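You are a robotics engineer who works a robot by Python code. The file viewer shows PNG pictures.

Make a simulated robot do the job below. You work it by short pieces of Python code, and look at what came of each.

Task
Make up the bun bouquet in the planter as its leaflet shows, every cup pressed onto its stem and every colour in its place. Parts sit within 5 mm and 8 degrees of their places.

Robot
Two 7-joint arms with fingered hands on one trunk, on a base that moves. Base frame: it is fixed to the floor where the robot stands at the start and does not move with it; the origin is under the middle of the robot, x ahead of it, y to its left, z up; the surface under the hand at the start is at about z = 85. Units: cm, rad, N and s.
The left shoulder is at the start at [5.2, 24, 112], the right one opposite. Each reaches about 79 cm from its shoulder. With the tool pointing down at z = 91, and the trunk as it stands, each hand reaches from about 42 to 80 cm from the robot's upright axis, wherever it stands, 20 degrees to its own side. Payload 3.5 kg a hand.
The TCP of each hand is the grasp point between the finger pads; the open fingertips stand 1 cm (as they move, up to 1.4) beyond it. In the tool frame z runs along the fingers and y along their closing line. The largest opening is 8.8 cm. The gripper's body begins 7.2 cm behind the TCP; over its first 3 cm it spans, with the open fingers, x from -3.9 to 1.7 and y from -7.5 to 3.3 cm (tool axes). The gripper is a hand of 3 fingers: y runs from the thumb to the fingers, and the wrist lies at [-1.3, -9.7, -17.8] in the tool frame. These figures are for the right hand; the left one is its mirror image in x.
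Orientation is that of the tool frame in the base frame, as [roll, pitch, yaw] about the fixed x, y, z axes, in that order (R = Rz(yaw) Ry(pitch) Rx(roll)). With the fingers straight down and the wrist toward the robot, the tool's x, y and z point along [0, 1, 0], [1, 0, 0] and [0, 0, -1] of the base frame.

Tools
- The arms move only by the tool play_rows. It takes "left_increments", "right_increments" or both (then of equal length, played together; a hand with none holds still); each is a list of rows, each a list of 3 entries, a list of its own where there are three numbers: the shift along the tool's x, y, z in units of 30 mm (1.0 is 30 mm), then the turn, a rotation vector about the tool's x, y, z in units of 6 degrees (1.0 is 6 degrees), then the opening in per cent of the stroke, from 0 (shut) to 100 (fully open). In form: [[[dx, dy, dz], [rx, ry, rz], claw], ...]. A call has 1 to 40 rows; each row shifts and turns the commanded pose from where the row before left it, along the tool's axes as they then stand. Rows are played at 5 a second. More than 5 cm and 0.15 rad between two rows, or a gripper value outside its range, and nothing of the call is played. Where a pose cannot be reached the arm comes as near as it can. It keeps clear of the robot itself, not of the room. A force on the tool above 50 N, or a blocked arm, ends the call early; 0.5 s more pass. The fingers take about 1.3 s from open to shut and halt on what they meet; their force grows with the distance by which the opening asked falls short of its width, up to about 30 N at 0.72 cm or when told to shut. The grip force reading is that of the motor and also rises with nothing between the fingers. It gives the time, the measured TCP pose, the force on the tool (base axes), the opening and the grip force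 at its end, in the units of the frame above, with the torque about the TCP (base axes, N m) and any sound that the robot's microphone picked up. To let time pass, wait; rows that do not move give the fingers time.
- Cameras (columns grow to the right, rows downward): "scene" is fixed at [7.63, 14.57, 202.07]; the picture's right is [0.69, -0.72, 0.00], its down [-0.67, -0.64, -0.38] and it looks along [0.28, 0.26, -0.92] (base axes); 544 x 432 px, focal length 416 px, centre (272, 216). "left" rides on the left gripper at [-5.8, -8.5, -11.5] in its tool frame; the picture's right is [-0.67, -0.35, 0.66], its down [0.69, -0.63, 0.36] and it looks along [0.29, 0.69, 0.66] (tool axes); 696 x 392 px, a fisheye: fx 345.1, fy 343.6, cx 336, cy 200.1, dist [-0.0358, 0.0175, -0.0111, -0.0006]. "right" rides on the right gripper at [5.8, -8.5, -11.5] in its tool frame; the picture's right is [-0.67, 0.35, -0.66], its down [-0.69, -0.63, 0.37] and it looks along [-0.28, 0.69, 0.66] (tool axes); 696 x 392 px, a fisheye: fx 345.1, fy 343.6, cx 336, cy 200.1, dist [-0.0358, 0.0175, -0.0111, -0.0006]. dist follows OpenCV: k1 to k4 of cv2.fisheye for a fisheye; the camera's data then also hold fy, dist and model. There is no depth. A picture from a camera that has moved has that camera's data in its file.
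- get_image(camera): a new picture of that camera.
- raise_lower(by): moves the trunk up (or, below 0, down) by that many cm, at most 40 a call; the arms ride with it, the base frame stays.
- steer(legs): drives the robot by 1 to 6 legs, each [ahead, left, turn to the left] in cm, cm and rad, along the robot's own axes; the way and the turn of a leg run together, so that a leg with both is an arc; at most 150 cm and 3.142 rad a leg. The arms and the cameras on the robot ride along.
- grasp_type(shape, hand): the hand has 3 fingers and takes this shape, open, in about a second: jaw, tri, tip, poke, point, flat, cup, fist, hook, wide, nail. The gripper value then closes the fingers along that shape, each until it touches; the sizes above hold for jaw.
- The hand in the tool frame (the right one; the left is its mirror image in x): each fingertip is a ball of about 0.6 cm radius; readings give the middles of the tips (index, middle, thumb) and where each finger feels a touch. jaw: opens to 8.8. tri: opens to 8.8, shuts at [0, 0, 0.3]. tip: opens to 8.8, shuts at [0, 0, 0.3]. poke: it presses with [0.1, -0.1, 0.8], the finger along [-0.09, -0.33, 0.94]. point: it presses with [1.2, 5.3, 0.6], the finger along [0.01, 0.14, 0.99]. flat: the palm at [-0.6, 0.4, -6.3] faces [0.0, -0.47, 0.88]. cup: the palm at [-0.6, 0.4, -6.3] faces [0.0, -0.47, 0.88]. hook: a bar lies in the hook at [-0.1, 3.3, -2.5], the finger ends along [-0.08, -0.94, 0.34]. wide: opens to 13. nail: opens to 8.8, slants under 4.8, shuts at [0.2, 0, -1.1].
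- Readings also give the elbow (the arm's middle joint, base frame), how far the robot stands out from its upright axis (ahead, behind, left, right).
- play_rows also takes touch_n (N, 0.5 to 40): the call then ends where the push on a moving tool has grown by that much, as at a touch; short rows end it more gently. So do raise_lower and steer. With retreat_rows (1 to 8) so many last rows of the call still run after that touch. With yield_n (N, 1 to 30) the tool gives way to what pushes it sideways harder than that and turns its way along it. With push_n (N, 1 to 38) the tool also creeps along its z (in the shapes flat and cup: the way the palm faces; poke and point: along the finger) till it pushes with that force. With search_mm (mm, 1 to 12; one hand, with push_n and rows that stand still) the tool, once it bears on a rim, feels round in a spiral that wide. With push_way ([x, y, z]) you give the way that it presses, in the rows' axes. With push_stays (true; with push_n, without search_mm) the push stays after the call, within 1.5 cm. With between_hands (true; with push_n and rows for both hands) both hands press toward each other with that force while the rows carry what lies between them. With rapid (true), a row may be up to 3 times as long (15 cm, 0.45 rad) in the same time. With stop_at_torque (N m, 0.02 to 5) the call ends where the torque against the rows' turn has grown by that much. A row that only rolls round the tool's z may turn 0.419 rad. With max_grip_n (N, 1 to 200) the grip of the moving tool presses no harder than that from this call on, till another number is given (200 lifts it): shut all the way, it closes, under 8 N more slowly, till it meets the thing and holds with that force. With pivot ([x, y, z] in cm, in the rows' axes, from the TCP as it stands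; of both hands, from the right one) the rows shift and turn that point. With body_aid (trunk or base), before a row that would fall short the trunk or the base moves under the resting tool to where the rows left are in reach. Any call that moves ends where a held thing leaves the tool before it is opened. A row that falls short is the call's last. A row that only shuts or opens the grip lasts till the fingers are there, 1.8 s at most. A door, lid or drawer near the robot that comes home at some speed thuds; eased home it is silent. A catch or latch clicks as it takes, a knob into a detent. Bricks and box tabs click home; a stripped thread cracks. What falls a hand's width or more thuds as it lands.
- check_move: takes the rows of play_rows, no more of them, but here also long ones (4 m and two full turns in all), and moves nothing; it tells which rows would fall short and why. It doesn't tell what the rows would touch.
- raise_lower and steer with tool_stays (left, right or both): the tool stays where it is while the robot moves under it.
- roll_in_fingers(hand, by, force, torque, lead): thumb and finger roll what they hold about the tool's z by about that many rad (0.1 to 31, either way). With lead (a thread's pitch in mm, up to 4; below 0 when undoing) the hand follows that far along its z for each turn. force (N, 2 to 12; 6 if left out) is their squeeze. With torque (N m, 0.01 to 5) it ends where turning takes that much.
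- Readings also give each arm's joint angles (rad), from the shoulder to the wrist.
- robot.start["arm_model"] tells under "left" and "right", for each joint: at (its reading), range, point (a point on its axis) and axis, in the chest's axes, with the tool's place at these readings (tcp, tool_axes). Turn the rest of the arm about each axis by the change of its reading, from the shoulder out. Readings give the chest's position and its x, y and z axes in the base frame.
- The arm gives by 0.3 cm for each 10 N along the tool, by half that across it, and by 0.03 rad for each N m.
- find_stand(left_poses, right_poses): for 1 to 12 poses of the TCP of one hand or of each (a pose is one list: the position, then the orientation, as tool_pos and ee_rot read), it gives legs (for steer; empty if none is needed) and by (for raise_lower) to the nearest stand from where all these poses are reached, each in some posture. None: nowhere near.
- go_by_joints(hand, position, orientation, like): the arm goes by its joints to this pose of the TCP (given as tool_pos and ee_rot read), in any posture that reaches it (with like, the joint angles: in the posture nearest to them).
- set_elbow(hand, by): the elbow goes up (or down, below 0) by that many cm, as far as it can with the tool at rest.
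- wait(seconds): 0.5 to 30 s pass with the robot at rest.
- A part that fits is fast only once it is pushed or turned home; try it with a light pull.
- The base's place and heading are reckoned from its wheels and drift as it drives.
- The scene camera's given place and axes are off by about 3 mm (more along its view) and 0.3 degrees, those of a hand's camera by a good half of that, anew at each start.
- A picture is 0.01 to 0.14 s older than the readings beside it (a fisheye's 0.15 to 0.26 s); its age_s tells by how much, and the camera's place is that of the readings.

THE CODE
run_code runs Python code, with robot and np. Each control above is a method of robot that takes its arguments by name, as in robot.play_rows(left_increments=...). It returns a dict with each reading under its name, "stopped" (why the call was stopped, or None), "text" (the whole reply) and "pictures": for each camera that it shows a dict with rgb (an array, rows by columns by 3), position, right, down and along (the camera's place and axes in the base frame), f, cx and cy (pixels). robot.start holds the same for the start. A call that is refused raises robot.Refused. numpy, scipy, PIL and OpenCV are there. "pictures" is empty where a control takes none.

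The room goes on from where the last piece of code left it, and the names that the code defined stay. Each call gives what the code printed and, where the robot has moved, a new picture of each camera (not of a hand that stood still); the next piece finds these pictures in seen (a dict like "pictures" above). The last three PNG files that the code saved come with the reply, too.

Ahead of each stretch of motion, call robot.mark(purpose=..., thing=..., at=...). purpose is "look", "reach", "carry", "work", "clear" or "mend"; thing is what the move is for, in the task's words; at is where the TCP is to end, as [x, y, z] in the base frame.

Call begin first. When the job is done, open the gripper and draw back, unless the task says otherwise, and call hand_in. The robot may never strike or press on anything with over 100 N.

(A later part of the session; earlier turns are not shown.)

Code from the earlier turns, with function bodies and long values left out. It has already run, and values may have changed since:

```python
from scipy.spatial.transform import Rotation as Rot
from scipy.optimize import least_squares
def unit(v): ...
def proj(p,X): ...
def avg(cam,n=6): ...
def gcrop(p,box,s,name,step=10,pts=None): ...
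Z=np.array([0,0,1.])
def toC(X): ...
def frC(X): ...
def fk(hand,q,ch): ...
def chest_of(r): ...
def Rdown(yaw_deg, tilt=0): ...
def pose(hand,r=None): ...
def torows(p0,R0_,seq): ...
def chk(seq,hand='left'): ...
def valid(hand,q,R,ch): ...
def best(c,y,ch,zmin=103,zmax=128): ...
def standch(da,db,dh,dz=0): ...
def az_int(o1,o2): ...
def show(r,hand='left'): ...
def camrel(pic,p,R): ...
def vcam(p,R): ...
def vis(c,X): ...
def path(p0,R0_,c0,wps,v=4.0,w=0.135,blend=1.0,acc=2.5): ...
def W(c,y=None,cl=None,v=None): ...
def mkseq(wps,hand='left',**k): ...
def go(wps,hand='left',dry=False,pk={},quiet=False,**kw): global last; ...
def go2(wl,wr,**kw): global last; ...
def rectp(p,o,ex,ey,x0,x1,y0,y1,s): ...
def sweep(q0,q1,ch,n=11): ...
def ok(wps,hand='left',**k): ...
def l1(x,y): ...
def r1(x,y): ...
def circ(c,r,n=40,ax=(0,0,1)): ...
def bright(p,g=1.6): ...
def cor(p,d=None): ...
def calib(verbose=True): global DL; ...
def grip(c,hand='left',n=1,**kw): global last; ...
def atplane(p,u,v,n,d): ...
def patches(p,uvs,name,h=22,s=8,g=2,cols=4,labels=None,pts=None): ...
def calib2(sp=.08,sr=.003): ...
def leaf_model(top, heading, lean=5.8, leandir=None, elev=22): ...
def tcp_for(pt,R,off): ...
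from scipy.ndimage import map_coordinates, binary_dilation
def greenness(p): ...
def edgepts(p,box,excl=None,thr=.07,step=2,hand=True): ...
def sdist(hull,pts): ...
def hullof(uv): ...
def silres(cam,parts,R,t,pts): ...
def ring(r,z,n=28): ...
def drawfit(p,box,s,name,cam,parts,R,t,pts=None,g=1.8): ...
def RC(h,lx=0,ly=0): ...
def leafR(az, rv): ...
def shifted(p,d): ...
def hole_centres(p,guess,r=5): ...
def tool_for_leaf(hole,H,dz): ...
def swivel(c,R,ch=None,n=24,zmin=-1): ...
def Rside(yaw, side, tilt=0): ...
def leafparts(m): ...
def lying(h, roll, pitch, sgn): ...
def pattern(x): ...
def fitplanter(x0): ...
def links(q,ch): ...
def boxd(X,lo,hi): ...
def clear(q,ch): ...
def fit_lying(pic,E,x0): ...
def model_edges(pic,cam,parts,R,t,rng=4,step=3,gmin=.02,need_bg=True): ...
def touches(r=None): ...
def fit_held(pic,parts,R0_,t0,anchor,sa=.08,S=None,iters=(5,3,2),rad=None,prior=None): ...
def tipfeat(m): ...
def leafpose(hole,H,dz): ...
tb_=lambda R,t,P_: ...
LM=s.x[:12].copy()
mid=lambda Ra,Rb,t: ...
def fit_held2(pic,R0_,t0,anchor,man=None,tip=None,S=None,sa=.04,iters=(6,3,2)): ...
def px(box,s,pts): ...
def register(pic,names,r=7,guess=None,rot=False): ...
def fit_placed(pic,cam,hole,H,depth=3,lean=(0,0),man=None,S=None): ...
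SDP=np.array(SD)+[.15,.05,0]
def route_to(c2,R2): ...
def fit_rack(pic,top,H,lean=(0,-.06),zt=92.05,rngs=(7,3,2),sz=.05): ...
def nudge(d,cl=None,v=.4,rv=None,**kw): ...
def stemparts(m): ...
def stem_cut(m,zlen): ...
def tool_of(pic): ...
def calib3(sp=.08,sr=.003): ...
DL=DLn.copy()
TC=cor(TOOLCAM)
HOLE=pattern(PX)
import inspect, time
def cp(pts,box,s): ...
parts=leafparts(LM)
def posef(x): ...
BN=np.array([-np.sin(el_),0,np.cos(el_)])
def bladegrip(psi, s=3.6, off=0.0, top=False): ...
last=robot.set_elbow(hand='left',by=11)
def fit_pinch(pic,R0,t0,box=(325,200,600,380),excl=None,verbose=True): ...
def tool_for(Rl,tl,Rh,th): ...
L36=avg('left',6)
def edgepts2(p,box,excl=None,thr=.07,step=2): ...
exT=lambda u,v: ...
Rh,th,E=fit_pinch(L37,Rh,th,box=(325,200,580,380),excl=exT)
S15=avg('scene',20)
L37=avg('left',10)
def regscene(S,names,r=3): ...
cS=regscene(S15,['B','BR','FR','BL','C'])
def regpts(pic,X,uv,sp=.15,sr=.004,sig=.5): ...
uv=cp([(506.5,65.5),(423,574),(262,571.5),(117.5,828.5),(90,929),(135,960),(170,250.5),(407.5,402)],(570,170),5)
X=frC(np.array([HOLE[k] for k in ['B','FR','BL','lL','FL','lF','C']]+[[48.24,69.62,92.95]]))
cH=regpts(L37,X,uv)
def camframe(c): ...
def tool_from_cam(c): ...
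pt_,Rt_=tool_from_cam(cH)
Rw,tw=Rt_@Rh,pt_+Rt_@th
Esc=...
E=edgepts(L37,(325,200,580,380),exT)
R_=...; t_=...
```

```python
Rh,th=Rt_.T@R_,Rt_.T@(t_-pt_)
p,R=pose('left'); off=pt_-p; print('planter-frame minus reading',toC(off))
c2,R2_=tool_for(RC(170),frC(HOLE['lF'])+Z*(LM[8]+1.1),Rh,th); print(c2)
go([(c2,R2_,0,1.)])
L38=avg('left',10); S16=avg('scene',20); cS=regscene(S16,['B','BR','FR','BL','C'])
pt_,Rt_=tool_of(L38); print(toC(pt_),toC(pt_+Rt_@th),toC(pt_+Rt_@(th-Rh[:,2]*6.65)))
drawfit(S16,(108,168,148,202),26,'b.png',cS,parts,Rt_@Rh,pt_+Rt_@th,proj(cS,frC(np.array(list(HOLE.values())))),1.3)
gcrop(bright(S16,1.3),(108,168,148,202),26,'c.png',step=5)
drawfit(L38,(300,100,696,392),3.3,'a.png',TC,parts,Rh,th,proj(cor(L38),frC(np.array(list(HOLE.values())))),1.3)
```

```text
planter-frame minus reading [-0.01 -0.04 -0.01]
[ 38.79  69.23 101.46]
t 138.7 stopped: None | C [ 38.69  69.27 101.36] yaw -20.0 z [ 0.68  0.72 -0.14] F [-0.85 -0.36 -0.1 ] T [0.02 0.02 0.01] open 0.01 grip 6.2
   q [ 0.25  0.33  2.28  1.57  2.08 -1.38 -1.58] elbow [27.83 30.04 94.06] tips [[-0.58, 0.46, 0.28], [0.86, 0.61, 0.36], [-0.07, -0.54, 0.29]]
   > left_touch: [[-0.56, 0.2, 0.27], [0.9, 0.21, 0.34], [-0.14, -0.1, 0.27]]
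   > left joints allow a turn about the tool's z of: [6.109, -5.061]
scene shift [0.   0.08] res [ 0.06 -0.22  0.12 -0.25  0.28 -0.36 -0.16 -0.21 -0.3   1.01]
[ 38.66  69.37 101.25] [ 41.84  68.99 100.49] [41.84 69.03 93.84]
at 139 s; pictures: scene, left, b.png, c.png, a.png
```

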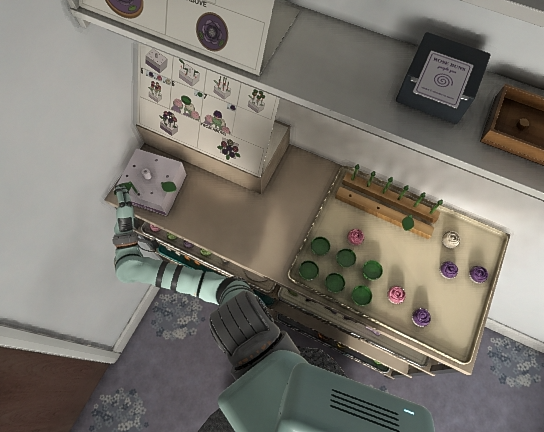

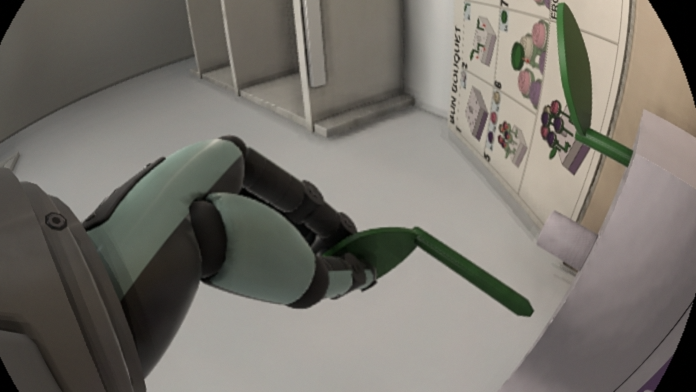

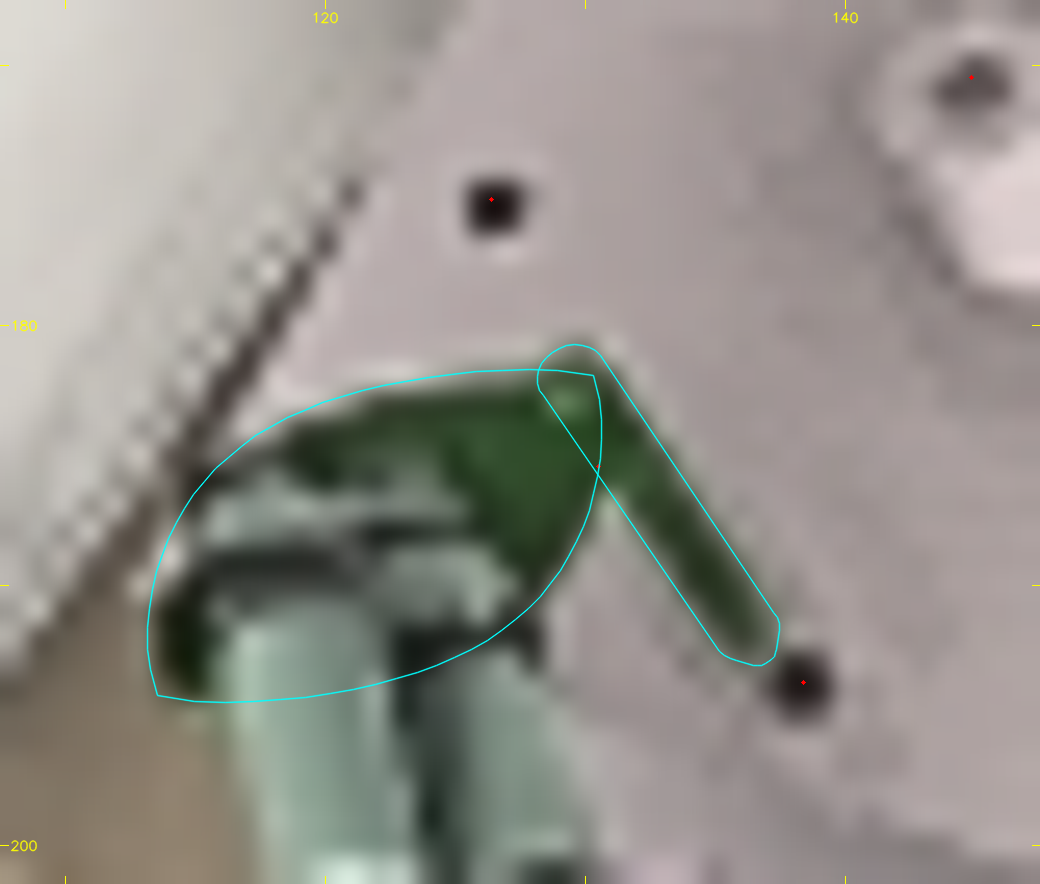

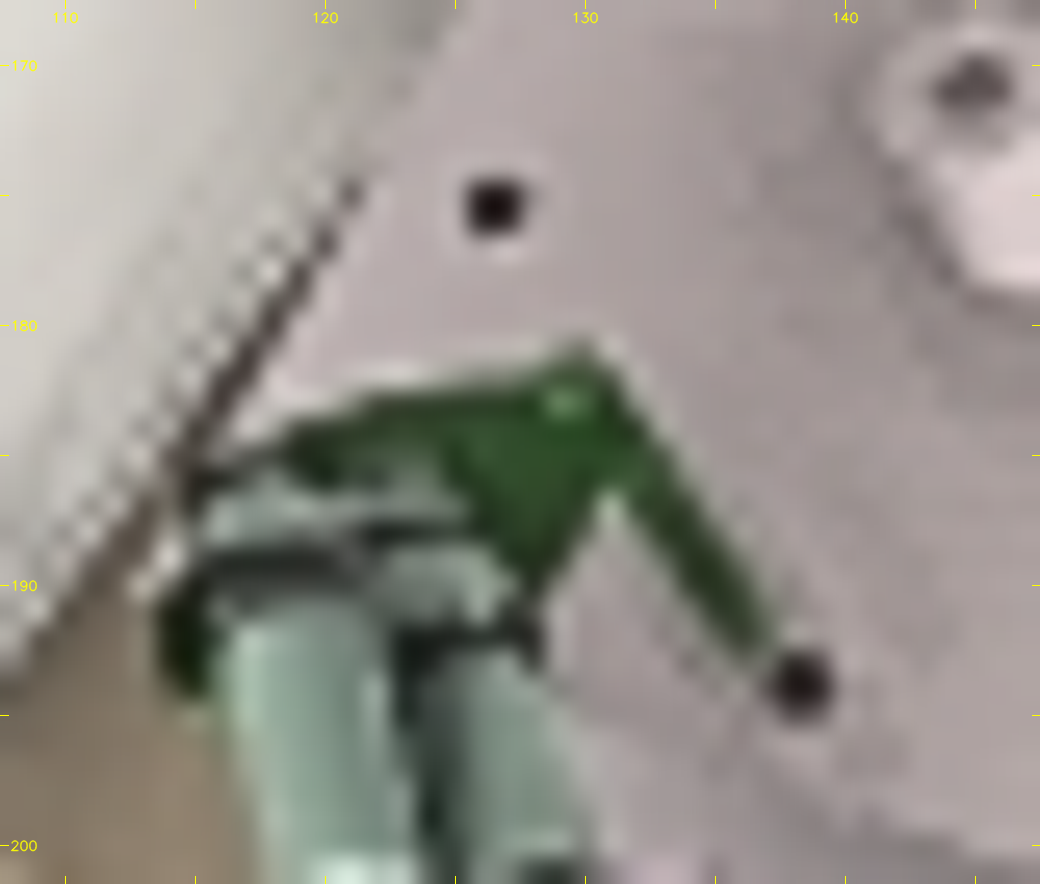

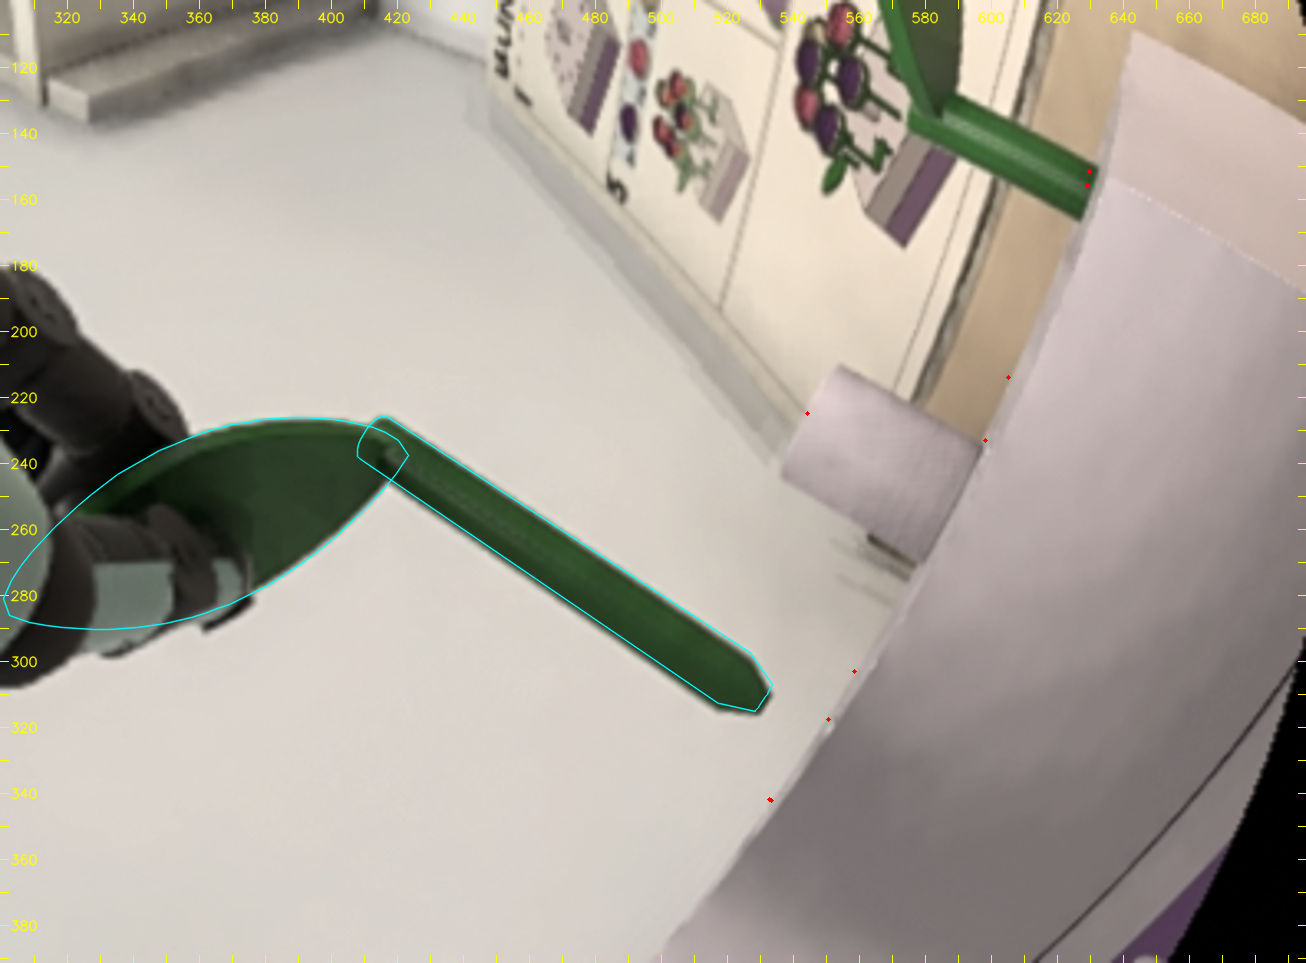

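```python
g=(S16['rgb'].astype(float)/255)**2.2; g=g[...,0]+g[...,2]
hc=hole_centres(S16,[proj(cS,frC(HOLE[k])) for k in ('lF','lL','FR')],2); print(hc,[proj(cS,frC(HOLE[k])) for k in ('lF','lL','FR')])
d=unit(proj(cS,frC(HOLE['lF']))-proj(cS,frC(HOLE['lF']+[0,0,5]))); n=np.array([d[1],-d[0]]); sc=np.linalg.norm(proj(cS,frC(HOLE['lF']))-proj(cS,frC(HOLE['lF']+[0,0,1]))); print(d,n,'px per cm height',sc)
for s_ in np.arange(-9,2.1,.5):
    tt=np.arange(-3,3.01,.25); P_=hc[0]+s_*d+np.outer(tt,n); v=map_coordinates(g,[P_[:,1],P_[:,0]],order=3); bg=np.interp(tt,[-3,3],[v[:2].mean(),v[-2:].mean()]); w=np.clip(1-v/bg,0,None)
    print(s_,'centre %.2f mass %.2f'%((w*tt).sum()/w.sum(),w.sum()*.25))
gcrop(bright(L38,1.3),(500,100,680,360),4,'a.png')
Rw,tw=Rt_@Rh,pt_+Rt_@th
for h_ in (0,.46,3):
    q_=proj(cS,tw-Rw[:,2]*(6.65-h_))-proj(cS,frC(HOLE['lF'])); print(h_,q_@d,q_@n)
```

```text
[[137.5  193.08]
 [126.65 175.45]
 [151.17 192.46]] [array([138.39, 193.74]), array([126.4 , 175.19]), array([151.45, 192.1 ])]
[0.56 0.83] [ 0.83 -0.56] px per cm height 1.8225918581123461
-9.0 centre -0.18 mass 1.91
-8.5 centre -0.19 mass 2.04
-8.0 centre -0.28 mass 2.33
-7.5 centre -0.27 mass 2.61
-7.0 centre -0.29 mass 2.67
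-6.5 centre -0.31 mass 2.58
-6.0 centre -0.24 mass 2.61
-5.5 centre -0.21 mass 2.58
-5.0 centre -0.29 mass 2.54
-4.5 centre -0.29 mass 2.74
-4.0 centre -0.20 mass 2.80
-3.5 centre -0.16 mass 2.60
-3.0 centre -0.20 mass 2.49
-2.5 centre -0.18 mass 2.53
-2.0 centre -0.04 mass 2.50
-1.5 centre -0.06 mass 2.32
-1.0 centre -0.36 mass 1.69
-0.5 centre -0.40 mass 1.24
0.0 centre -0.01 mass 1.97
0.5 centre 0.06 mass 2.87
1.0 centre 0.08 mass 2.87
1.5 centre 0.15 mass 2.43
2.0 centre 0.15 mass 1.84
0 -2.020535729479012 -0.7042537267968169
0.46 -2.861478198575981 -0.7030835679050444
3 -7.614763083259401 -0.6964694429472328
at 139 s; pictures: a.png
```

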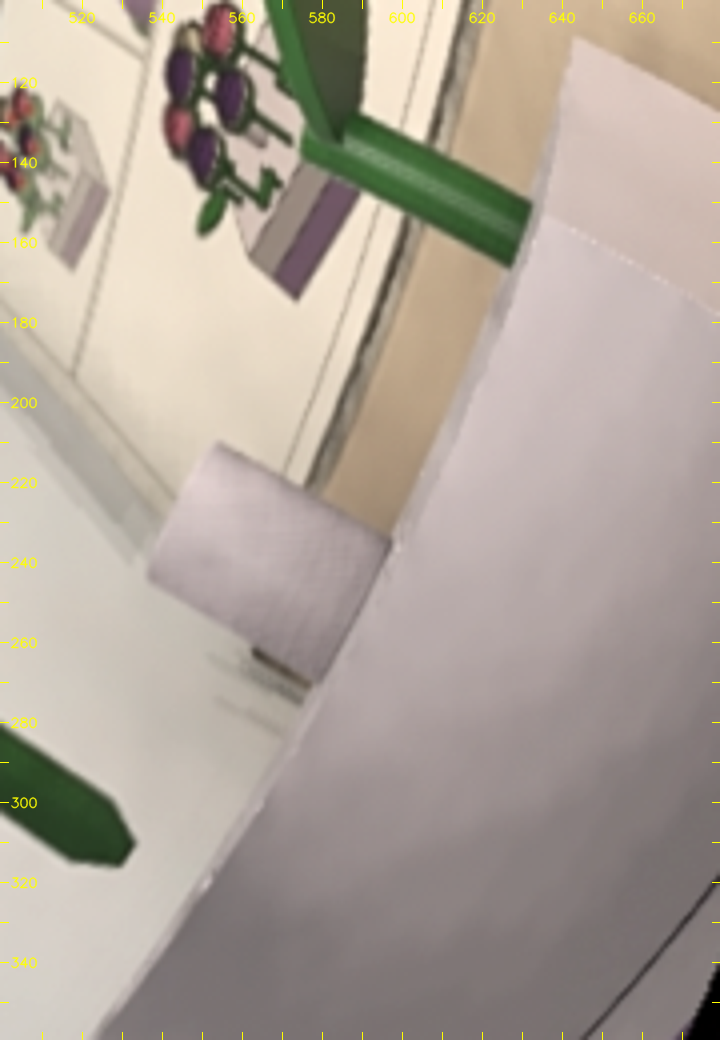

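```python
def rel(ds,R=None,cl=None,**kw):
    p,R0=pose('left'); c=toC(p); wp=[]
    for d in ds: wp.append((c+np.array(d[:3],float),R0 if R is None else R,cl,d[3] if len(d)>3 else .5))
    return go(wp,pk=dict(blend=.6),**kw)
robot.mark(purpose='work',thing='leaf 2 into its hole',at=[float(v) for v in pose('left')[0]-Z*4.5])
rel([(0.02,-.2,-.4,.4),(0.02,-.2,-1.4,.35)])
L39=avg('left',6); S17=avg('scene',12)
pt_,Rt_=tool_of(L39); print(toC(pt_),toC(pt_+Rt_@th),toC(pt_+Rt_@(th-Rh[:,2]*6.65)))
drawfit(S17,(108,168,148,202),20,'b.png',cS,parts,Rt_@Rh,pt_+Rt_@th,proj(cS,frC(np.array(list(HOLE.values())))),1.3)
drawfit(L39,(340,200,600,380),4.5,'a.png',TC,parts,Rh,th,proj(cor(L39),frC(np.array(list(HOLE.values())))),1.3)
```

```text
t 140.3 stopped: None | C [ 38.72  69.1  100.08] yaw -19.9 z [ 0.68  0.72 -0.14] F [ 0.51 -0.37  0.2 ] T [-0.01 -0.03 -0.01] open 0.01 grip 5.8
   q [ 0.22  0.29  2.24  1.53  2.13 -1.34 -1.66] elbow [26.97 29.68 93.47] tips [[-0.58, 0.46, 0.28], [0.86, 0.61, 0.36], [-0.12, -0.51, 0.31]]
   > left_touch: [[-0.45, 0.23, 0.33], [0.88, 0.19, 0.28], [-0.14, -0.11, 0.26]]
   > left joints allow a turn about the tool's z of: [6.283, -5.236]
[ 38.87  69.04 100.03] [42.05 68.66 99.28] [42.06 68.7  92.63]
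at 140 s; pictures: scene, left, b.png, a.png
```

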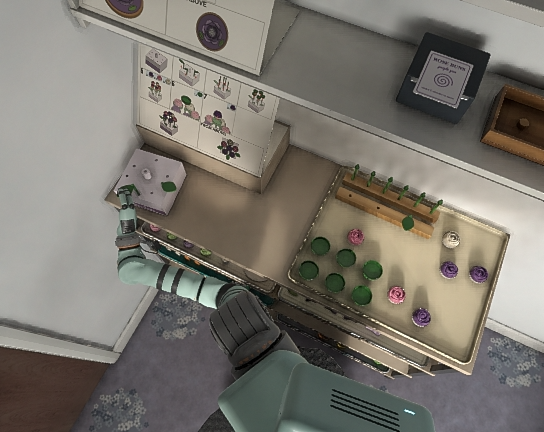

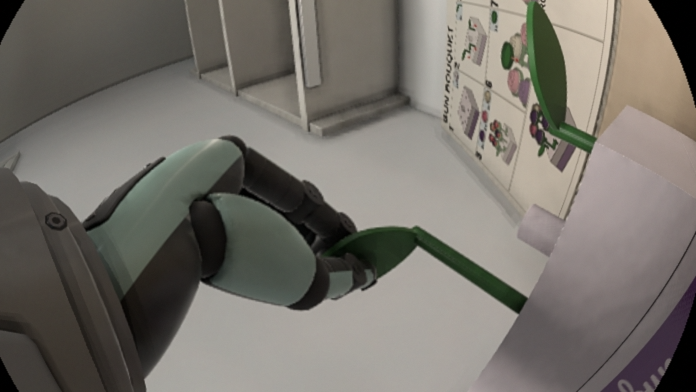

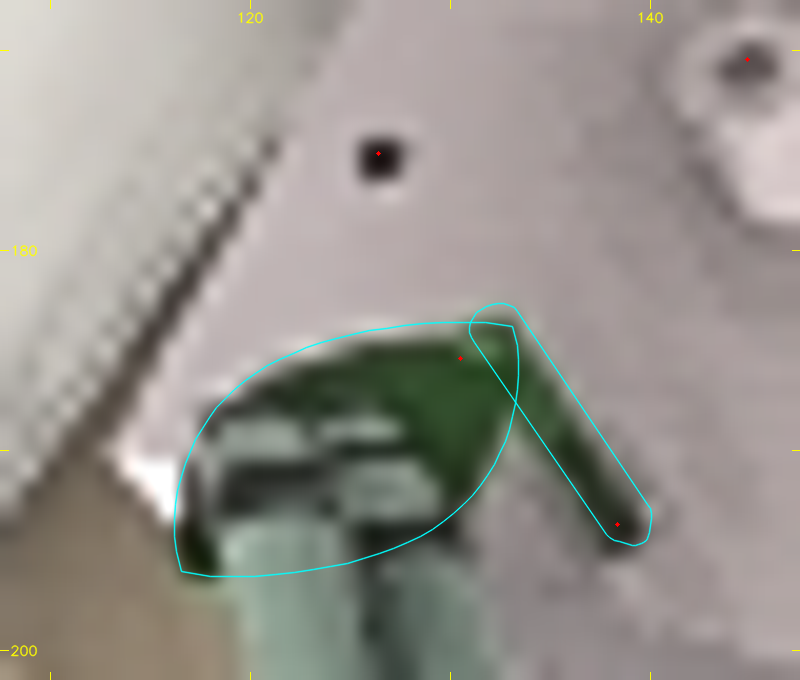

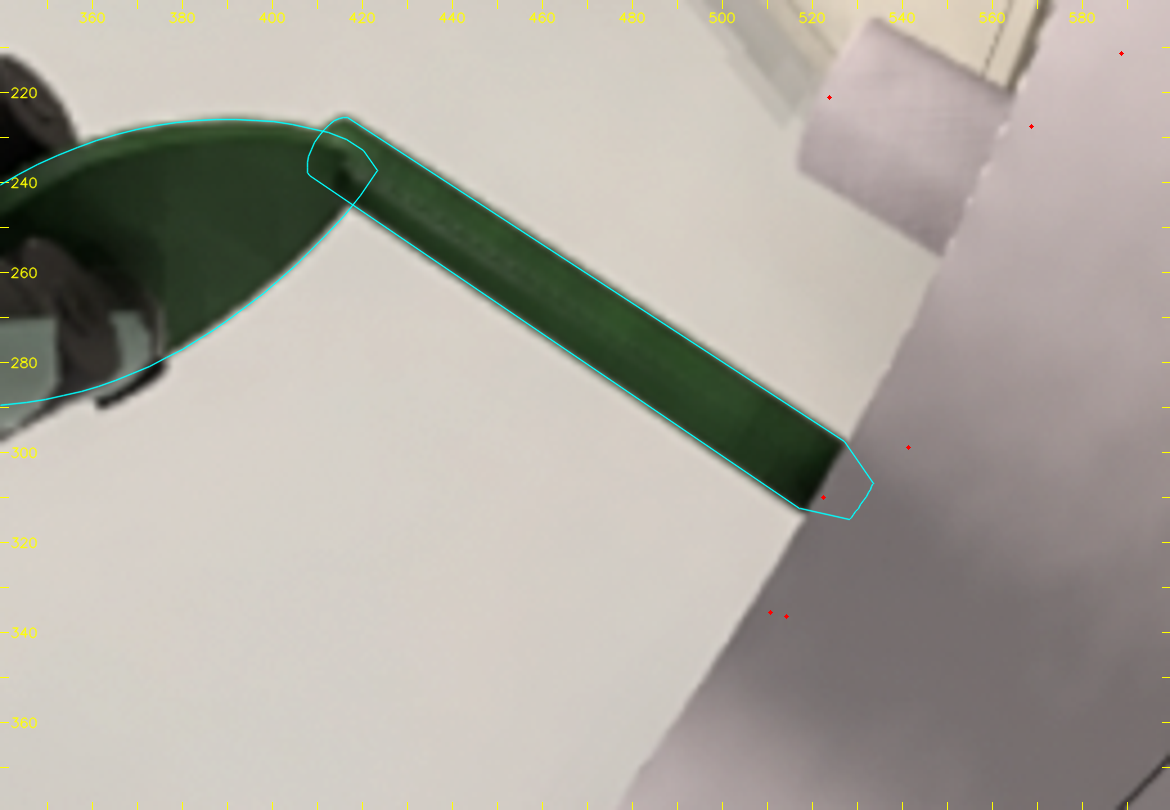

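```python
p,R=pose('left'); ax_=p+R@(th-Rh[:,2]*6.0)
def about(p,R,ax,deg,dz):
    Q=Rot.from_euler('z',np.radians(deg)).as_matrix(); return toC(ax+Q@(p-ax)+Z*dz),Q@R
h_=toC(R@Rh[:,0]); h_=np.degrees(np.arctan2(h_[1],h_[0]))%360; print(h_)
a1=about(p,R,ax_,0,-.6); a2=about(p,R,ax_,187.2-h_,-2.4); a3=about(p,R,ax_,187.2-h_,-3.1)
go([(*a1,0,.4),(*a2,0,.45),(*a3,0,.4)],pk=dict(blend=.8),touch_n=4)
print(clear(np.array(last['left_joint angles']),chest_of(last)))
L40=avg('left',4); S18=avg('scene',8)
pt_,Rt_=tool_of(L40); print(toC(pt_),toC(pt_+Rt_@th),toC(pt_+Rt_@(th-Rh[:,2]*6.65)))
drawfit(S18,(108,168,188,222),12,'b.png',cS,parts,Rt_@Rh,pt_+Rt_@th,proj(cS,frC(np.array(list(HOLE.values())))),1.3)
drawfit(L40,(340,200,600,380),4.5,'a.png',TC,parts,Rh,th,None,1.3)
```

```text
170.4163374332937
t 142.4 stopped: None | C [38.84 68.05 97.02] yaw -3.4 z [ 0.44  0.89 -0.14] F [-0.13  0.25 -0.5 ] T [ 0.   -0.02 -0.01] open 0.01 grip 5.8
   q [ 0.39  0.21  2.28  1.6   2.1  -1.09 -2.02] elbow [30.59 24.75 93.82] tips [[-0.58, 0.46, 0.28], [0.86, 0.61, 0.36], [-0.12, -0.51, 0.31]]
   > left_touch: [[-0.5, 0.21, 0.28], [0.89, 0.23, 0.28], [-0.1, -0.08, 0.34]]
   > left joints allow a turn about the tool's z of: [6.283, -4.712]
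5.1 fore-counter
[38.85 68.14 96.98] [42.  68.7 96.2] [41.94 68.74 89.55]
at 142 s; pictures: scene, left, b.png, a.png
```

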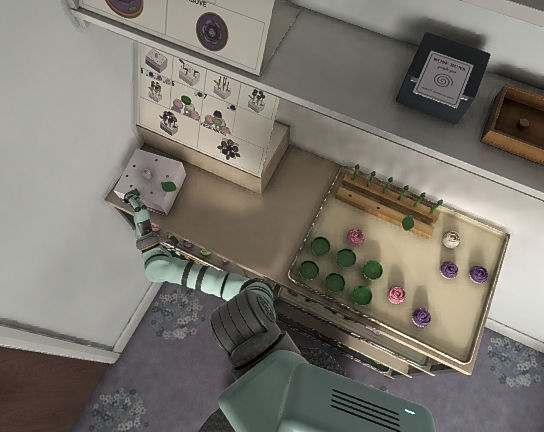

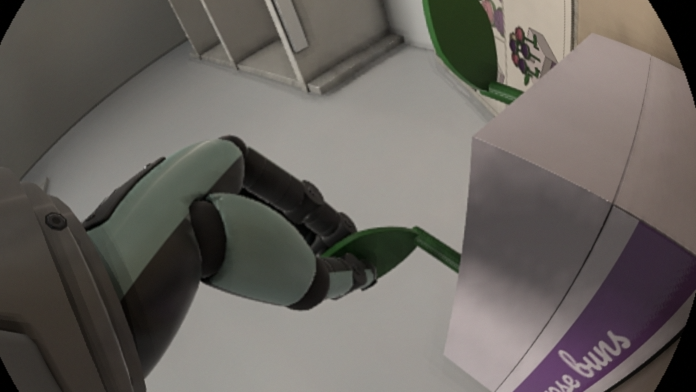

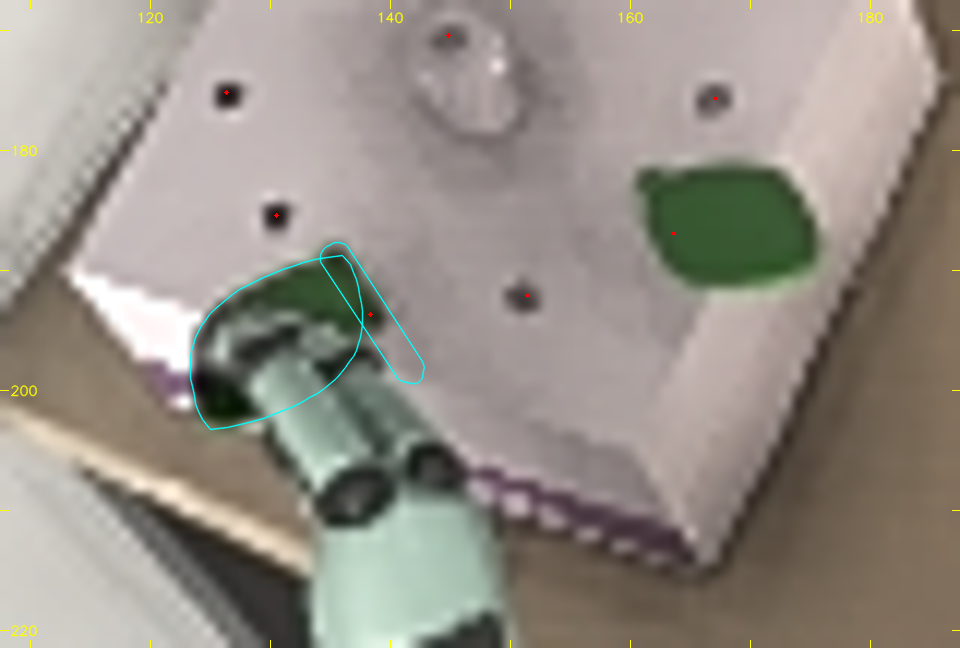

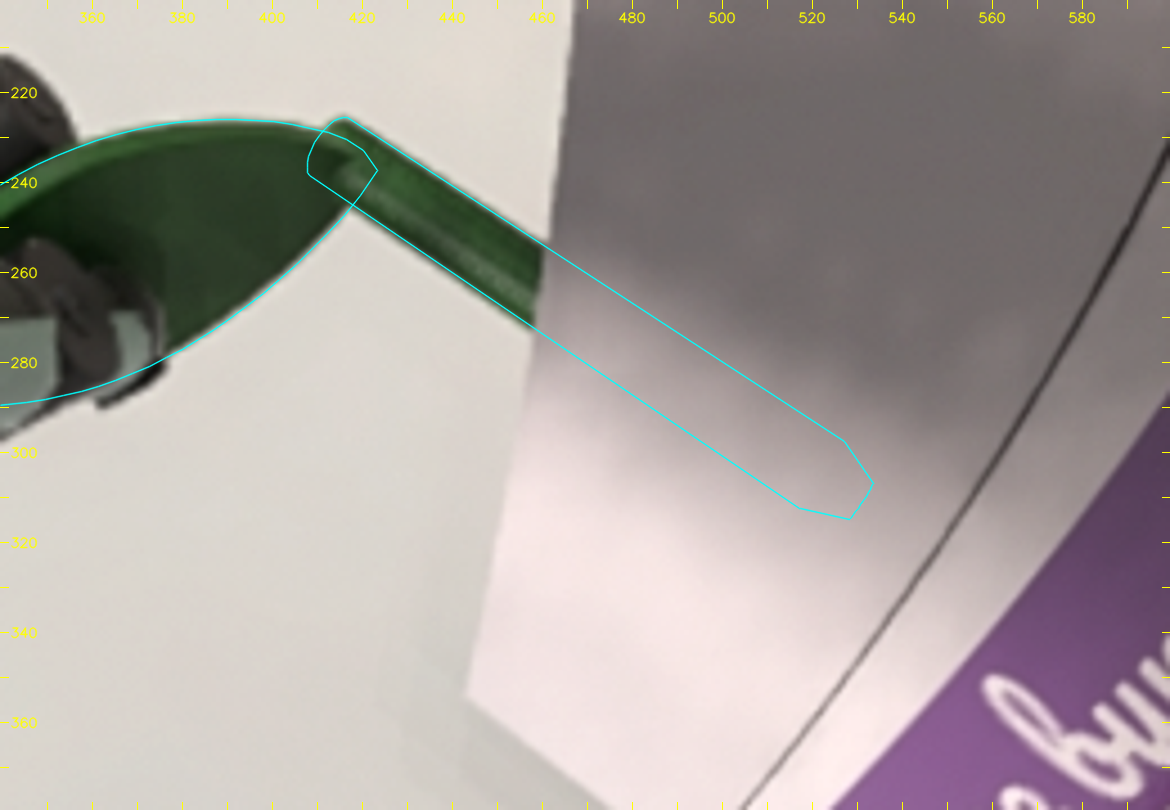

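```python
rel([(0,0,-.4,.3)])
p,R=pose('left')
robot.mark(purpose='clear',thing='leaf 2',at=[float(v) for v in p-R[:,2]*5])
grip(26,max_grip_n=200)
L41=avg('left',4)
drawfit(L41,(340,200,600,380),4.5,'a.png',TC,parts,Rh,th,None,1.3)
pt_,Rt_=tool_of(L41); print(toC(pt_),toC(pt_+Rt_@th))
```

```text
t 143.3 stopped: None | C [38.91 68.25 96.65] yaw -3.3 z [ 0.44  0.89 -0.14] F [ 1.23 -0.08  0.5 ] T [-0.03 -0.01 -0.04] open 0.01 grip 6.1
   q [ 0.39  0.21  2.28  1.58  2.12 -1.1  -2.04] elbow [30.42 25.01 93.62] tips [[-0.58, 0.46, 0.28], [0.86, 0.61, 0.36], [-0.12, -0.51, 0.31]]
   > left_touch: [[-0.51, 0.19, 0.29], [0.86, 0.22, 0.3], [-0.06, -0.04, 0.26]]
   > left joints allow a turn about the tool's z of: [6.283, -4.712]
t 144.9 stopped: None | C [38.91 68.24 96.67] yaw -3.3 z [ 0.44  0.89 -0.14] F [-0.1   0.03 -0.1 ] T [-0.02 -0.07 -0.02] open 2.25 grip 0.0
   q [ 0.39  0.21  2.28  1.58  2.11 -1.1  -2.04] elbow [30.42 25.01 93.62] tips [[-0.53, 1.76, 0.42], [0.87, 1.78, 0.29], [0.0, -1.81, 0.16]]
   > left joints allow a turn about the tool's z of: [6.283, -4.712]
[38.83 68.15 96.51] [41.98 68.7  95.73]
at 145 s; pictures: scene, left, a.png
```

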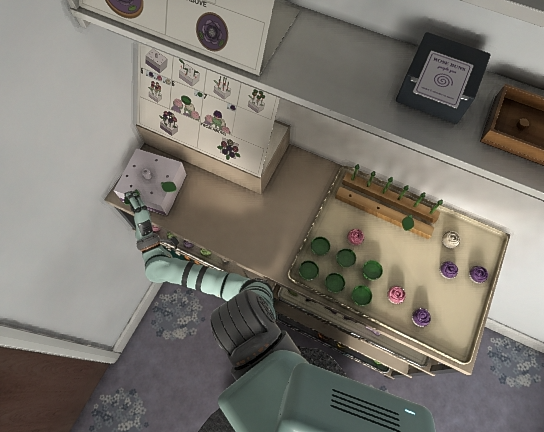

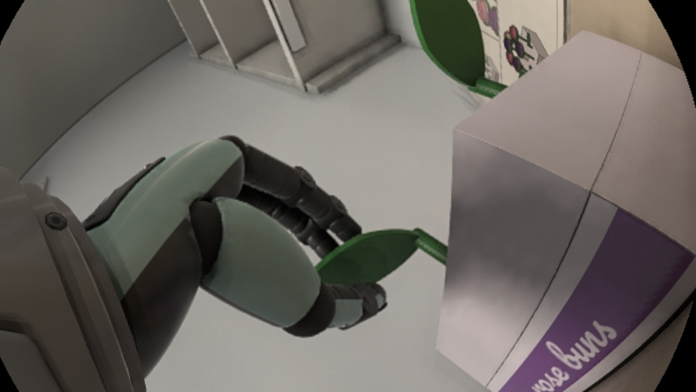

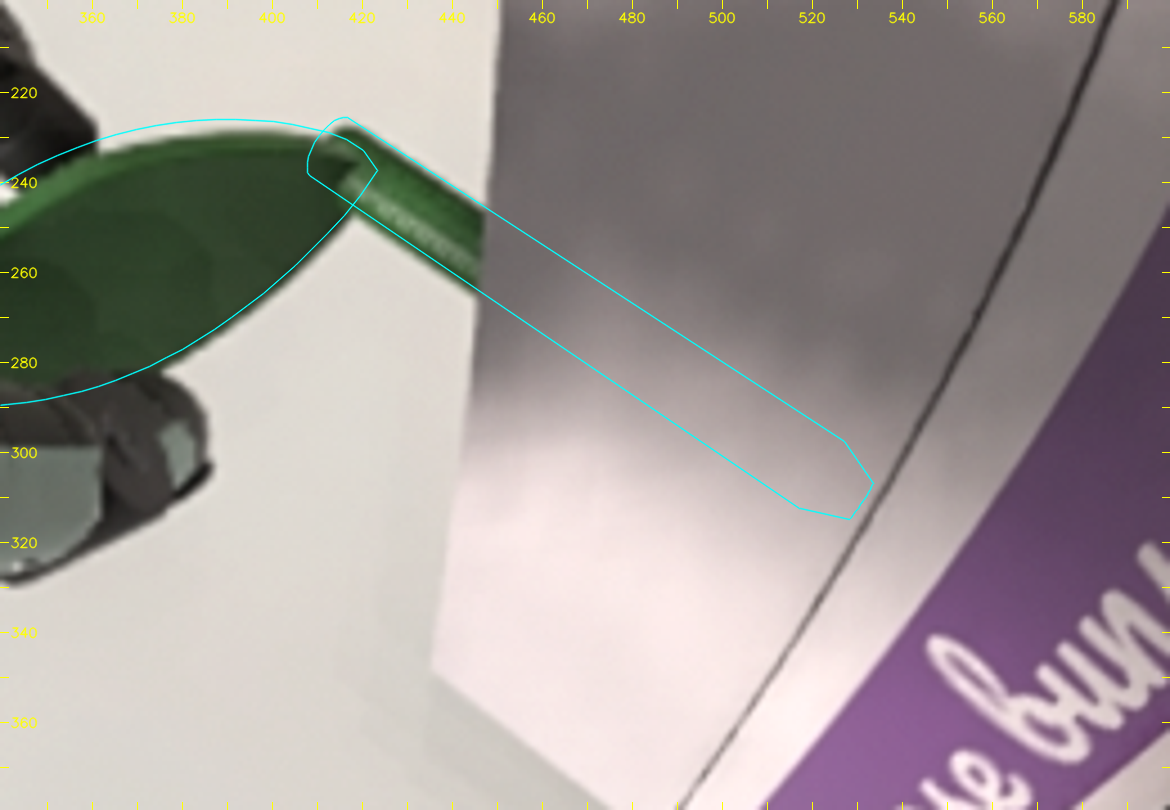

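```python
p,R=pose('left'); c=toC(p); cb=toC(p-R[:,2]*4.5)
L3c=np.array([70.55,-4.4,92.05])
for yaw_,side,tilt in ((88,0,0),(80,0,0),(70,0,0),(85,-8,0),(85,8,0),(85,0,-8)):
    Rk=Rside(yaw_,side,tilt); print(yaw_,side,tilt,toC(Rk[:,2]),toC(Rk[:,0]),'wrist',toC(frC(L3c+[0,0,-1.7])+Rk@np.array([1.3,-9.7,-17.8])))
    print('   ',chk([(cb,R),([46,48,104],mid(R,Rk,.4)),([58,25,102],mid(R,Rk,.9)),(L3c+[0,0,6],Rk),(L3c+[0,0,-1.7],Rk)]).split('\n')[0])
print(last['text'])
```

```text
88 0 0 [ 0.  0. -1.] [-1.    0.03  0.  ] wrist [ 68.91 -14.05 108.15]
    left hand would fall short: row 3, 4, 5 (row 3: the arm would meet the robot's body; short by 14.5 cm and 0.454 rad; the last pose is in reach with the trunk moved by -15.0 cm; with body_aid the robot looks for a place from which the rows are in reach)
80 0 0 [ 0.  0. -1.] [-0.98  0.17  0.  ] wrist [ 67.59 -13.73 108.15]
    left hand would fall short: row 3, 4, 5 (row 3: the arm would meet the robot's body; short by 13.8 cm and 0.401 rad; the last pose is in reach with the trunk moved by -10.0 cm; with body_aid the robot looks for a place from which the rows are in reach)
70 0 0 [ 0.  0. -1.] [-0.94  0.34  0.  ] wrist [ 66.01 -13.07 108.15]
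    left hand would fall short: row 3, 4, 5 (row 3: the arm would meet the robot's body; short by 13.0 cm and 0.367 rad; another posture of the arm reaches the last pose; with body_aid the robot looks for a place from which the rows are in reach)
85 -8 0 [-0.14  0.01 -0.99] [-0.99  0.09  0.14] wrist [ 70.89 -14.17 108.16]
    left hand would fall short: row 3, 4, 5 (row 3: the arm would meet the robot's body; short by 15.2 cm and 0.454 rad; the last pose is in reach with the trunk moved by -10.0 cm; with body_aid the robot looks for a place from which the rows are in reach)
85 8 0 [ 0.14 -0.01 -0.99] [-0.99  0.09 -0.14] wrist [ 65.95 -13.73 107.8 ]
    left hand would fall short: row 3, 4, 5 (row 3: the arm would meet the robot's body; short by 14.0 cm and 0.419 rad; another posture of the arm reaches the last pose; with body_aid the robot looks for a place from which the rows are in reach)
85 0 -8 [-0.01 -0.14 -0.99] [-1.    0.09  0.  ] wrist [ 68.63 -11.39 109.33]
    left hand would fall short: row 3, 4, 5 (row 3: the arm would meet the robot's body; short by 13.0 cm and 0.419 rad; another posture of the arm reaches the last pose; with body_aid the robot looks for a place from which the rows are in reach)
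time: 144.9
left_tool_pos: [16.45, 76.81, 96.67]
left_ee_rot: [1.718, -0.314, 2.944]
left_force: [-0.1, 0.0, -0.1]
left_mean force: [-0.03, 0.05, 0.01]
left_wrist_torque: [0.0, -0.07, -0.02]
left_opening: 2.25
left_finger_force: 0.0
left_shape: jaw
left_fingertips: [[-0.53, 1.76, 0.42], [0.87, 1.78, 0.29], [0.0, -1.81, 0.16]]
left_joint angles: [0.386, 0.211, 2.283, 1.583, 2.114, -1.101, -2.039]
left_elbow: [21.43, 33.04, 93.62]
right_tool_pos: [47.17, -33.47, 120.47]
right_ee_rot: [3.138, -0.002, 1.619]
right_force: [0.3, -0.2, -1.2]
right_mean force: [-0.14, -0.08, -0.12]
right_wrist_torque: [-0.04, -0.01, 0.0]
right_opening: 8.75
right_finger_force: 0.1
right_shape: jaw
right_fingertips: [[0.6, 4.94, 0.23], [-0.89, 4.99, 0.27], [0.01, -5.02, 0.08]]
right_joint angles: [1.536, 1.606, -1.065, 1.972, -1.962, 1.428, -2.95]
right_elbow: [12.88, -49.07, 131.99]
left joints allow a turn about the tool's z of: [6.283, -4.712]
trunk travel left (down, up): [-29.5, 16.0]
robot x, y, heading: [5.27, 3.01, -0.158]
stands out: [54.0, 26.4, 76.0, 57.4]
chest position: [4.06, 3.12, 121.84]
chest axes: [[0.9852, -0.1562, -0.07], [0.1566, 0.9877, 0.0], [0.0692, -0.0109, 0.9975]]
at 145 s; pictures: scene
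```

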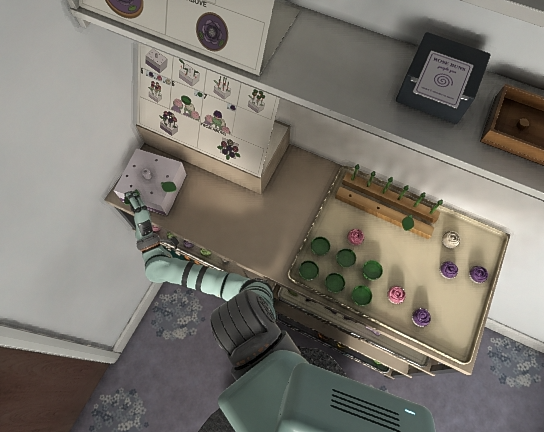

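```python
Rk=Rdown(75)
for v1,t1_,v2,y2 in (([46,50,106],.45,[58,33,108],50),([48,52,106],.4,[58,33,108],30),([46,50,106],.45,[62,24,108],50),([46,50,106],.45,[56,38,108],20),([46,50,106],.45,[66,12,106],60),([46,50,106],.45,[66,12,106],30)):
    R2_=Rdown(y2); wp=[(cb,R,26,2),(cb+[3,-3,6],mid(R,R2_,.12),30),(v1,mid(R,R2_,t1_),35),(v2,R2_,42)]
    p_,R_,seq=mkseq(wp); rows=torows(p_,R_,seq)
    print(v1,v2,y2,len(rows),robot.check_move(left_increments=rows[:40])['text'].split('\n')[0])
```

```text
[46, 50, 106] [58, 33, 108] 50 15 every row is in reach
[48, 52, 106] [58, 33, 108] 30 15 every row is in reach
[46, 50, 106] [62, 24, 108] 50 17 left hand would fall short: row 10, 12, 13, 14, 15, 16, 17 (row 10: joint 1, 4 at its end (1 is at the shoulder); short by 2.9 cm and 0.07 rad; another posture of the arm reaches the last pose; with body_aid the robot looks for a place from which the rows are in reach)
[46, 50, 106] [56, 38, 108] 20 15 every row is in reach
[46, 50, 106] [66, 12, 106] 60 20 left hand would fall short: row 9, 10, 11, 12, 13, 18, 19, 20 (row 9: joint 3, 4 at its end (1 is at the shoulder); short by 3.3 cm and 0.087 rad; another posture of the arm reaches the last pose; with body_aid the robot looks for a place from which the rows are in reach)
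[46, 50, 106] [66, 12, 106] 30 20 left hand would fall short: row 9, 10, 11, 12, 13, 14, 15, 17, 18, 19, 20 (row 9: joint 1, 4 at its end (1 is at the shoulder); short by 0.4 cm and 0.017 rad; another posture of the arm reaches the last pose; with body_aid the robot looks for a place from which the rows are in reach)
at 145 s; pictures: scene
```

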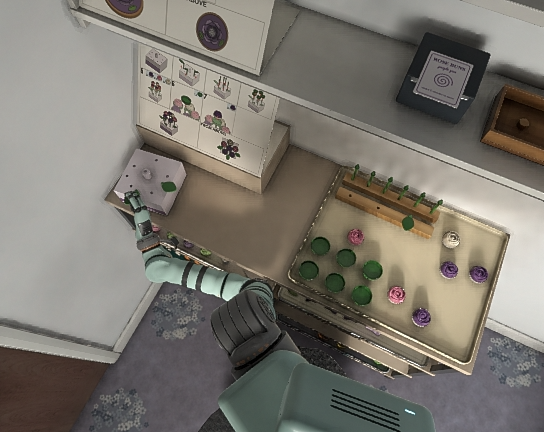

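```python
chn=chest_of(last)
def lowered(d):
    fw=unit(chn[1][:,0]*[1,1,0]); return (chn[0]+fw*.365*d-Z*d,Rot.from_rotvec(chn[1][:,1]*np.radians(.61*d)).as_matrix()@chn[1])
ch6=lowered(6); print(toC(fk('left',np.zeros(7),ch6)[2][1]),toC(fk('left',np.zeros(7),chn)[2][1]))
for c_,y_ in ((L3c+[0,0,-2.2],75),(L3c+[0,0,4],75),([45.55,75.35,99],10),([76.2,15,94.5],0),([76,-10,94.5],-10),([50,69,101],25),([58,30,102],20)):
    print(c_,y_); swivel(np.array(c_,float),Rdown(y_),ch6,n=12)
```

```text
[ 20.78  20.45 115.46] [ 18.84  21.42 121.7 ]
[70.55 -4.4  89.85] 75
   [ 1.18  0.07  0.1   0.85  0.65 -2.78  2.95] [ 44.63   4.05 102.62] 0.05
   [ 1.82  0.47 -2.21  0.85  2.46 -1.82  2.95] [ 49.81   6.12 119.84] 0.05
   [ 1.82  0.47 -2.22  0.86  2.46 -1.81  2.95] [ 49.78   6.08 119.93] 0.05
   [ 1.83  0.46 -2.23  0.86  2.47 -1.81  2.95] [ 49.75   6.03 120.02] 0.05
   [ 1.91 -0.13  2.52  0.85 -2.29 -1.47  2.22] [ 41.3   -4.84 117.56] 0.05
   [ 1.75 -0.26  2.    0.86 -1.75 -1.63  2.11] [ 39.79  -5.62 113.28] 0.15
   [ 1.52 -0.29  1.41  0.86 -1.16 -1.9   2.14] [ 39.56  -4.49 108.38] 0.12
   [ 1.32 -0.2   0.86  0.86 -0.54 -2.22  2.33] [ 40.79  -1.74 104.61] 0.20
   [ 1.21 -0.05  0.4   0.85  0.12 -2.54  2.64] [ 42.85   1.6  102.78] 0.32
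   [ 1.18  0.07  0.1   0.85  0.65 -2.78  2.95] [ 44.6    4.01 102.61] 0.05
[70.55 -4.4  96.05] 75
   [ 1.5   0.57 -1.13  0.93  2.21 -2.81 -2.74] [ 51.46  10.81 113.88] 0.05
   [ 1.6   0.61 -1.37  0.94  2.21 -2.54 -2.91] [ 51.63  10.77 116.54] 0.09
   [ 1.96  0.52 -2.26  0.93  2.56 -1.88  2.95] [ 49.29   6.66 124.41] 0.05
   [ 1.99  0.49 -2.36  0.93  2.63 -1.82  2.9 ] [ 48.77   5.88 125.  ] 0.10
   [ 2.01 -0.15  2.43  0.93 -2.17 -1.56  2.14] [ 40.02  -5.66 120.51] 0.14
   [ 1.8  -0.28  1.85  0.94 -1.58 -1.78  2.05] [ 39.03  -6.37 115.  ] 0.12
   [ 1.55 -0.27  1.25  0.94 -0.97 -2.11  2.14] [ 39.75  -4.81 109.73] 0.13
   [ 1.36 -0.16  0.72  0.93 -0.28 -2.49  2.42] [ 41.78  -1.68 106.15] 0.25
   [ 1.29 -0.05  0.43  0.92  0.28 -2.81  2.76] [ 43.48   0.74 104.99] 0.05
[45.55, 75.35, 99] 10
   [-0.67  1.14  1.44  0.79  1.87 -1.64 -0.28] [ 21.62  50.61 110.95] 0.49
   [-0.94  1.19  1.16  0.78  2.25 -1.37 -0.4 ] [ 19.77  51.11 115.23] 0.21
   [-1.1   1.26  0.98  0.77  2.53 -1.22 -0.51] [ 19.83  51.09 118.13] 0.05
   [ 0.34  1.43  2.52  0.76  0.19 -2.06 -0.7 ] [ 35.92  46.47 112.59] 0.05
   [ 0.15  1.31  2.29  0.77  0.64 -2.14 -0.5 ] [ 33.85  47.12 109.78] 0.27
   [-0.11  1.2   2.01  0.78  1.12 -2.09 -0.32] [ 29.88  48.27 107.8 ] 0.56
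   [-0.39  1.14  1.72  0.79  1.52 -1.9  -0.25] [ 25.34  49.56 108.2 ] 0.75
[76.2, 15, 94.5] 0
   [ 0.71  1.15 -0.35  1.61  1.26 -1.62  1.34] [ 46.04  35.7  106.96] 0.90
   [ 1.12  1.44 -1.09  1.63  1.36 -1.23  1.46] [ 47.    36.78 117.14] 0.88
   [ 1.85  1.43 -2.11  1.63  1.39 -0.84  1.55] [ 47.71  33.16 125.91] 0.46
   [ 1.98  0.1   2.31  1.62 -0.89 -0.92 -0.89] [ 45.41  -0.22 122.67] 0.25
   [ 1.66 -0.08  1.84  1.63 -0.56 -1.33 -0.51] [ 44.14  -1.76 112.68] 0.32
   [ 1.28 -0.08  1.32  1.64 -0.17 -1.7  -0.09] [ 43.37   1.89 103.16] 0.32
   [ 0.96  0.09  0.85  1.62  0.28 -1.97  0.38] [43.29  9.67 96.7 ] 0.49
   [ 0.75  0.39  0.46  1.61  0.72 -2.07  0.82] [43.86 19.61 94.92] 0.79
   [ 0.65  0.76  0.09  1.6   1.05 -1.94  1.14] [44.9  29.35 98.61] 0.91
[76, -10, 94.5] -10
   [ 1.24  0.68 -0.78  1.2   1.14 -1.61  1.42] [ 51.51  17.02 108.48] 1.08
   [ 1.51  0.83 -1.35  1.21  1.38 -1.32  1.53] [ 52.71  17.73 116.07] 1.18
   [ 1.83  0.8  -1.95  1.21  1.61 -0.97  1.56] [ 51.91  14.99 123.22] 0.61
   [ 2.07  0.61 -2.52  1.2   1.95 -0.59  1.45] [ 49.21   9.36 128.08] 0.05
   [ 2.05 -0.16  2.45  1.2  -1.47 -0.69 -0.22] [ 39.46  -5.94 121.36] 0.12
   [ 1.77 -0.33  1.84  1.21 -0.96 -1.07 -0.05] [ 37.99  -6.86 113.65] 0.07
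   [ 1.44 -0.31  1.22  1.21 -0.52 -1.4   0.22] [ 38.65  -4.42 106.61] 0.09
   [ 1.19 -0.14  0.66  1.2  -0.07 -1.67  0.56] [ 41.08   0.54 101.7 ] 0.26
   [ 1.07  0.12  0.18  1.19  0.39 -1.81  0.9 ] [ 44.64   6.78 100.14] 0.52
   [ 1.09  0.41 -0.28  1.19  0.81 -1.8   1.21] [ 48.48  12.88 102.49] 0.82
[50, 69, 101] 25
   [-0.63  1.01  1.38  1.32  1.62 -1.65  0.38] [ 19.63  49.94 107.72] 0.52
   [-1.03  1.1   1.21  1.31  1.84 -1.23  0.32] [ 16.44  50.99 115.52] 0.12
   [ 2.85  1.59  1.61  1.25 -1.62 -0.91 -1.32] [ 36.38  41.28 132.69] 0.12
   [ 2.03  1.51  1.96  1.26 -1.09 -1.3  -1.23] [ 42.52  38.88 127.94] 0.60
   [ 1.42  1.37  2.07  1.29 -0.56 -1.71 -0.97] [ 45.91  37.84 120.35] 0.49
   [ 0.96  1.22  2.03  1.3   0.02 -2.07 -0.58] [ 45.35  38.51 112.05] 0.54
   [ 0.55  1.09  1.91  1.31  0.62 -2.31 -0.13] [ 41.07  40.7  105.28] 0.55
   [ 0.16  1.01  1.74  1.32  1.11 -2.3   0.21] [ 33.98  43.94 101.7 ] 0.57
   [-0.24  0.98  1.56  1.32  1.41 -2.03  0.36] [ 25.99  47.38 102.63] 0.84
[58, 30, 102] 20
   [-0.26  1.28  0.69  2.3   1.69 -2.15  1.89] [ 31.14  48.13 109.06] 0.22
   [-1.1   1.6   1.18  2.26  1.54 -1.54  1.86] [ 29.04  48.83 122.77] 0.05
   [ 2.8   0.76  2.45  2.33 -0.4  -0.35 -2.44] [ 37.3   18.94 144.7 ] 0.12
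   [ 2.48  0.41  2.29  2.34 -0.83 -0.78 -1.55] [ 41.42   7.44 138.71] 0.17
   [ 2.13  0.16  2.06  2.36 -0.72 -1.27 -1.1 ] [ 44.32   0.75 128.31] 0.16
   [ 1.7   0.01  1.71  2.36 -0.43 -1.82 -0.62] [ 45.77  -0.3  114.83] 0.15
   [ 1.23  0.03  1.33  2.36  0.11 -2.44  0.04] [ 45.28   5.13 102.51] 0.15
   [ 0.08  0.96  0.65  2.32  1.95 -2.81  2.09] [34.22 42.32 99.44] 0.05
at 145 s; pictures: none, as the robot has not moved
```

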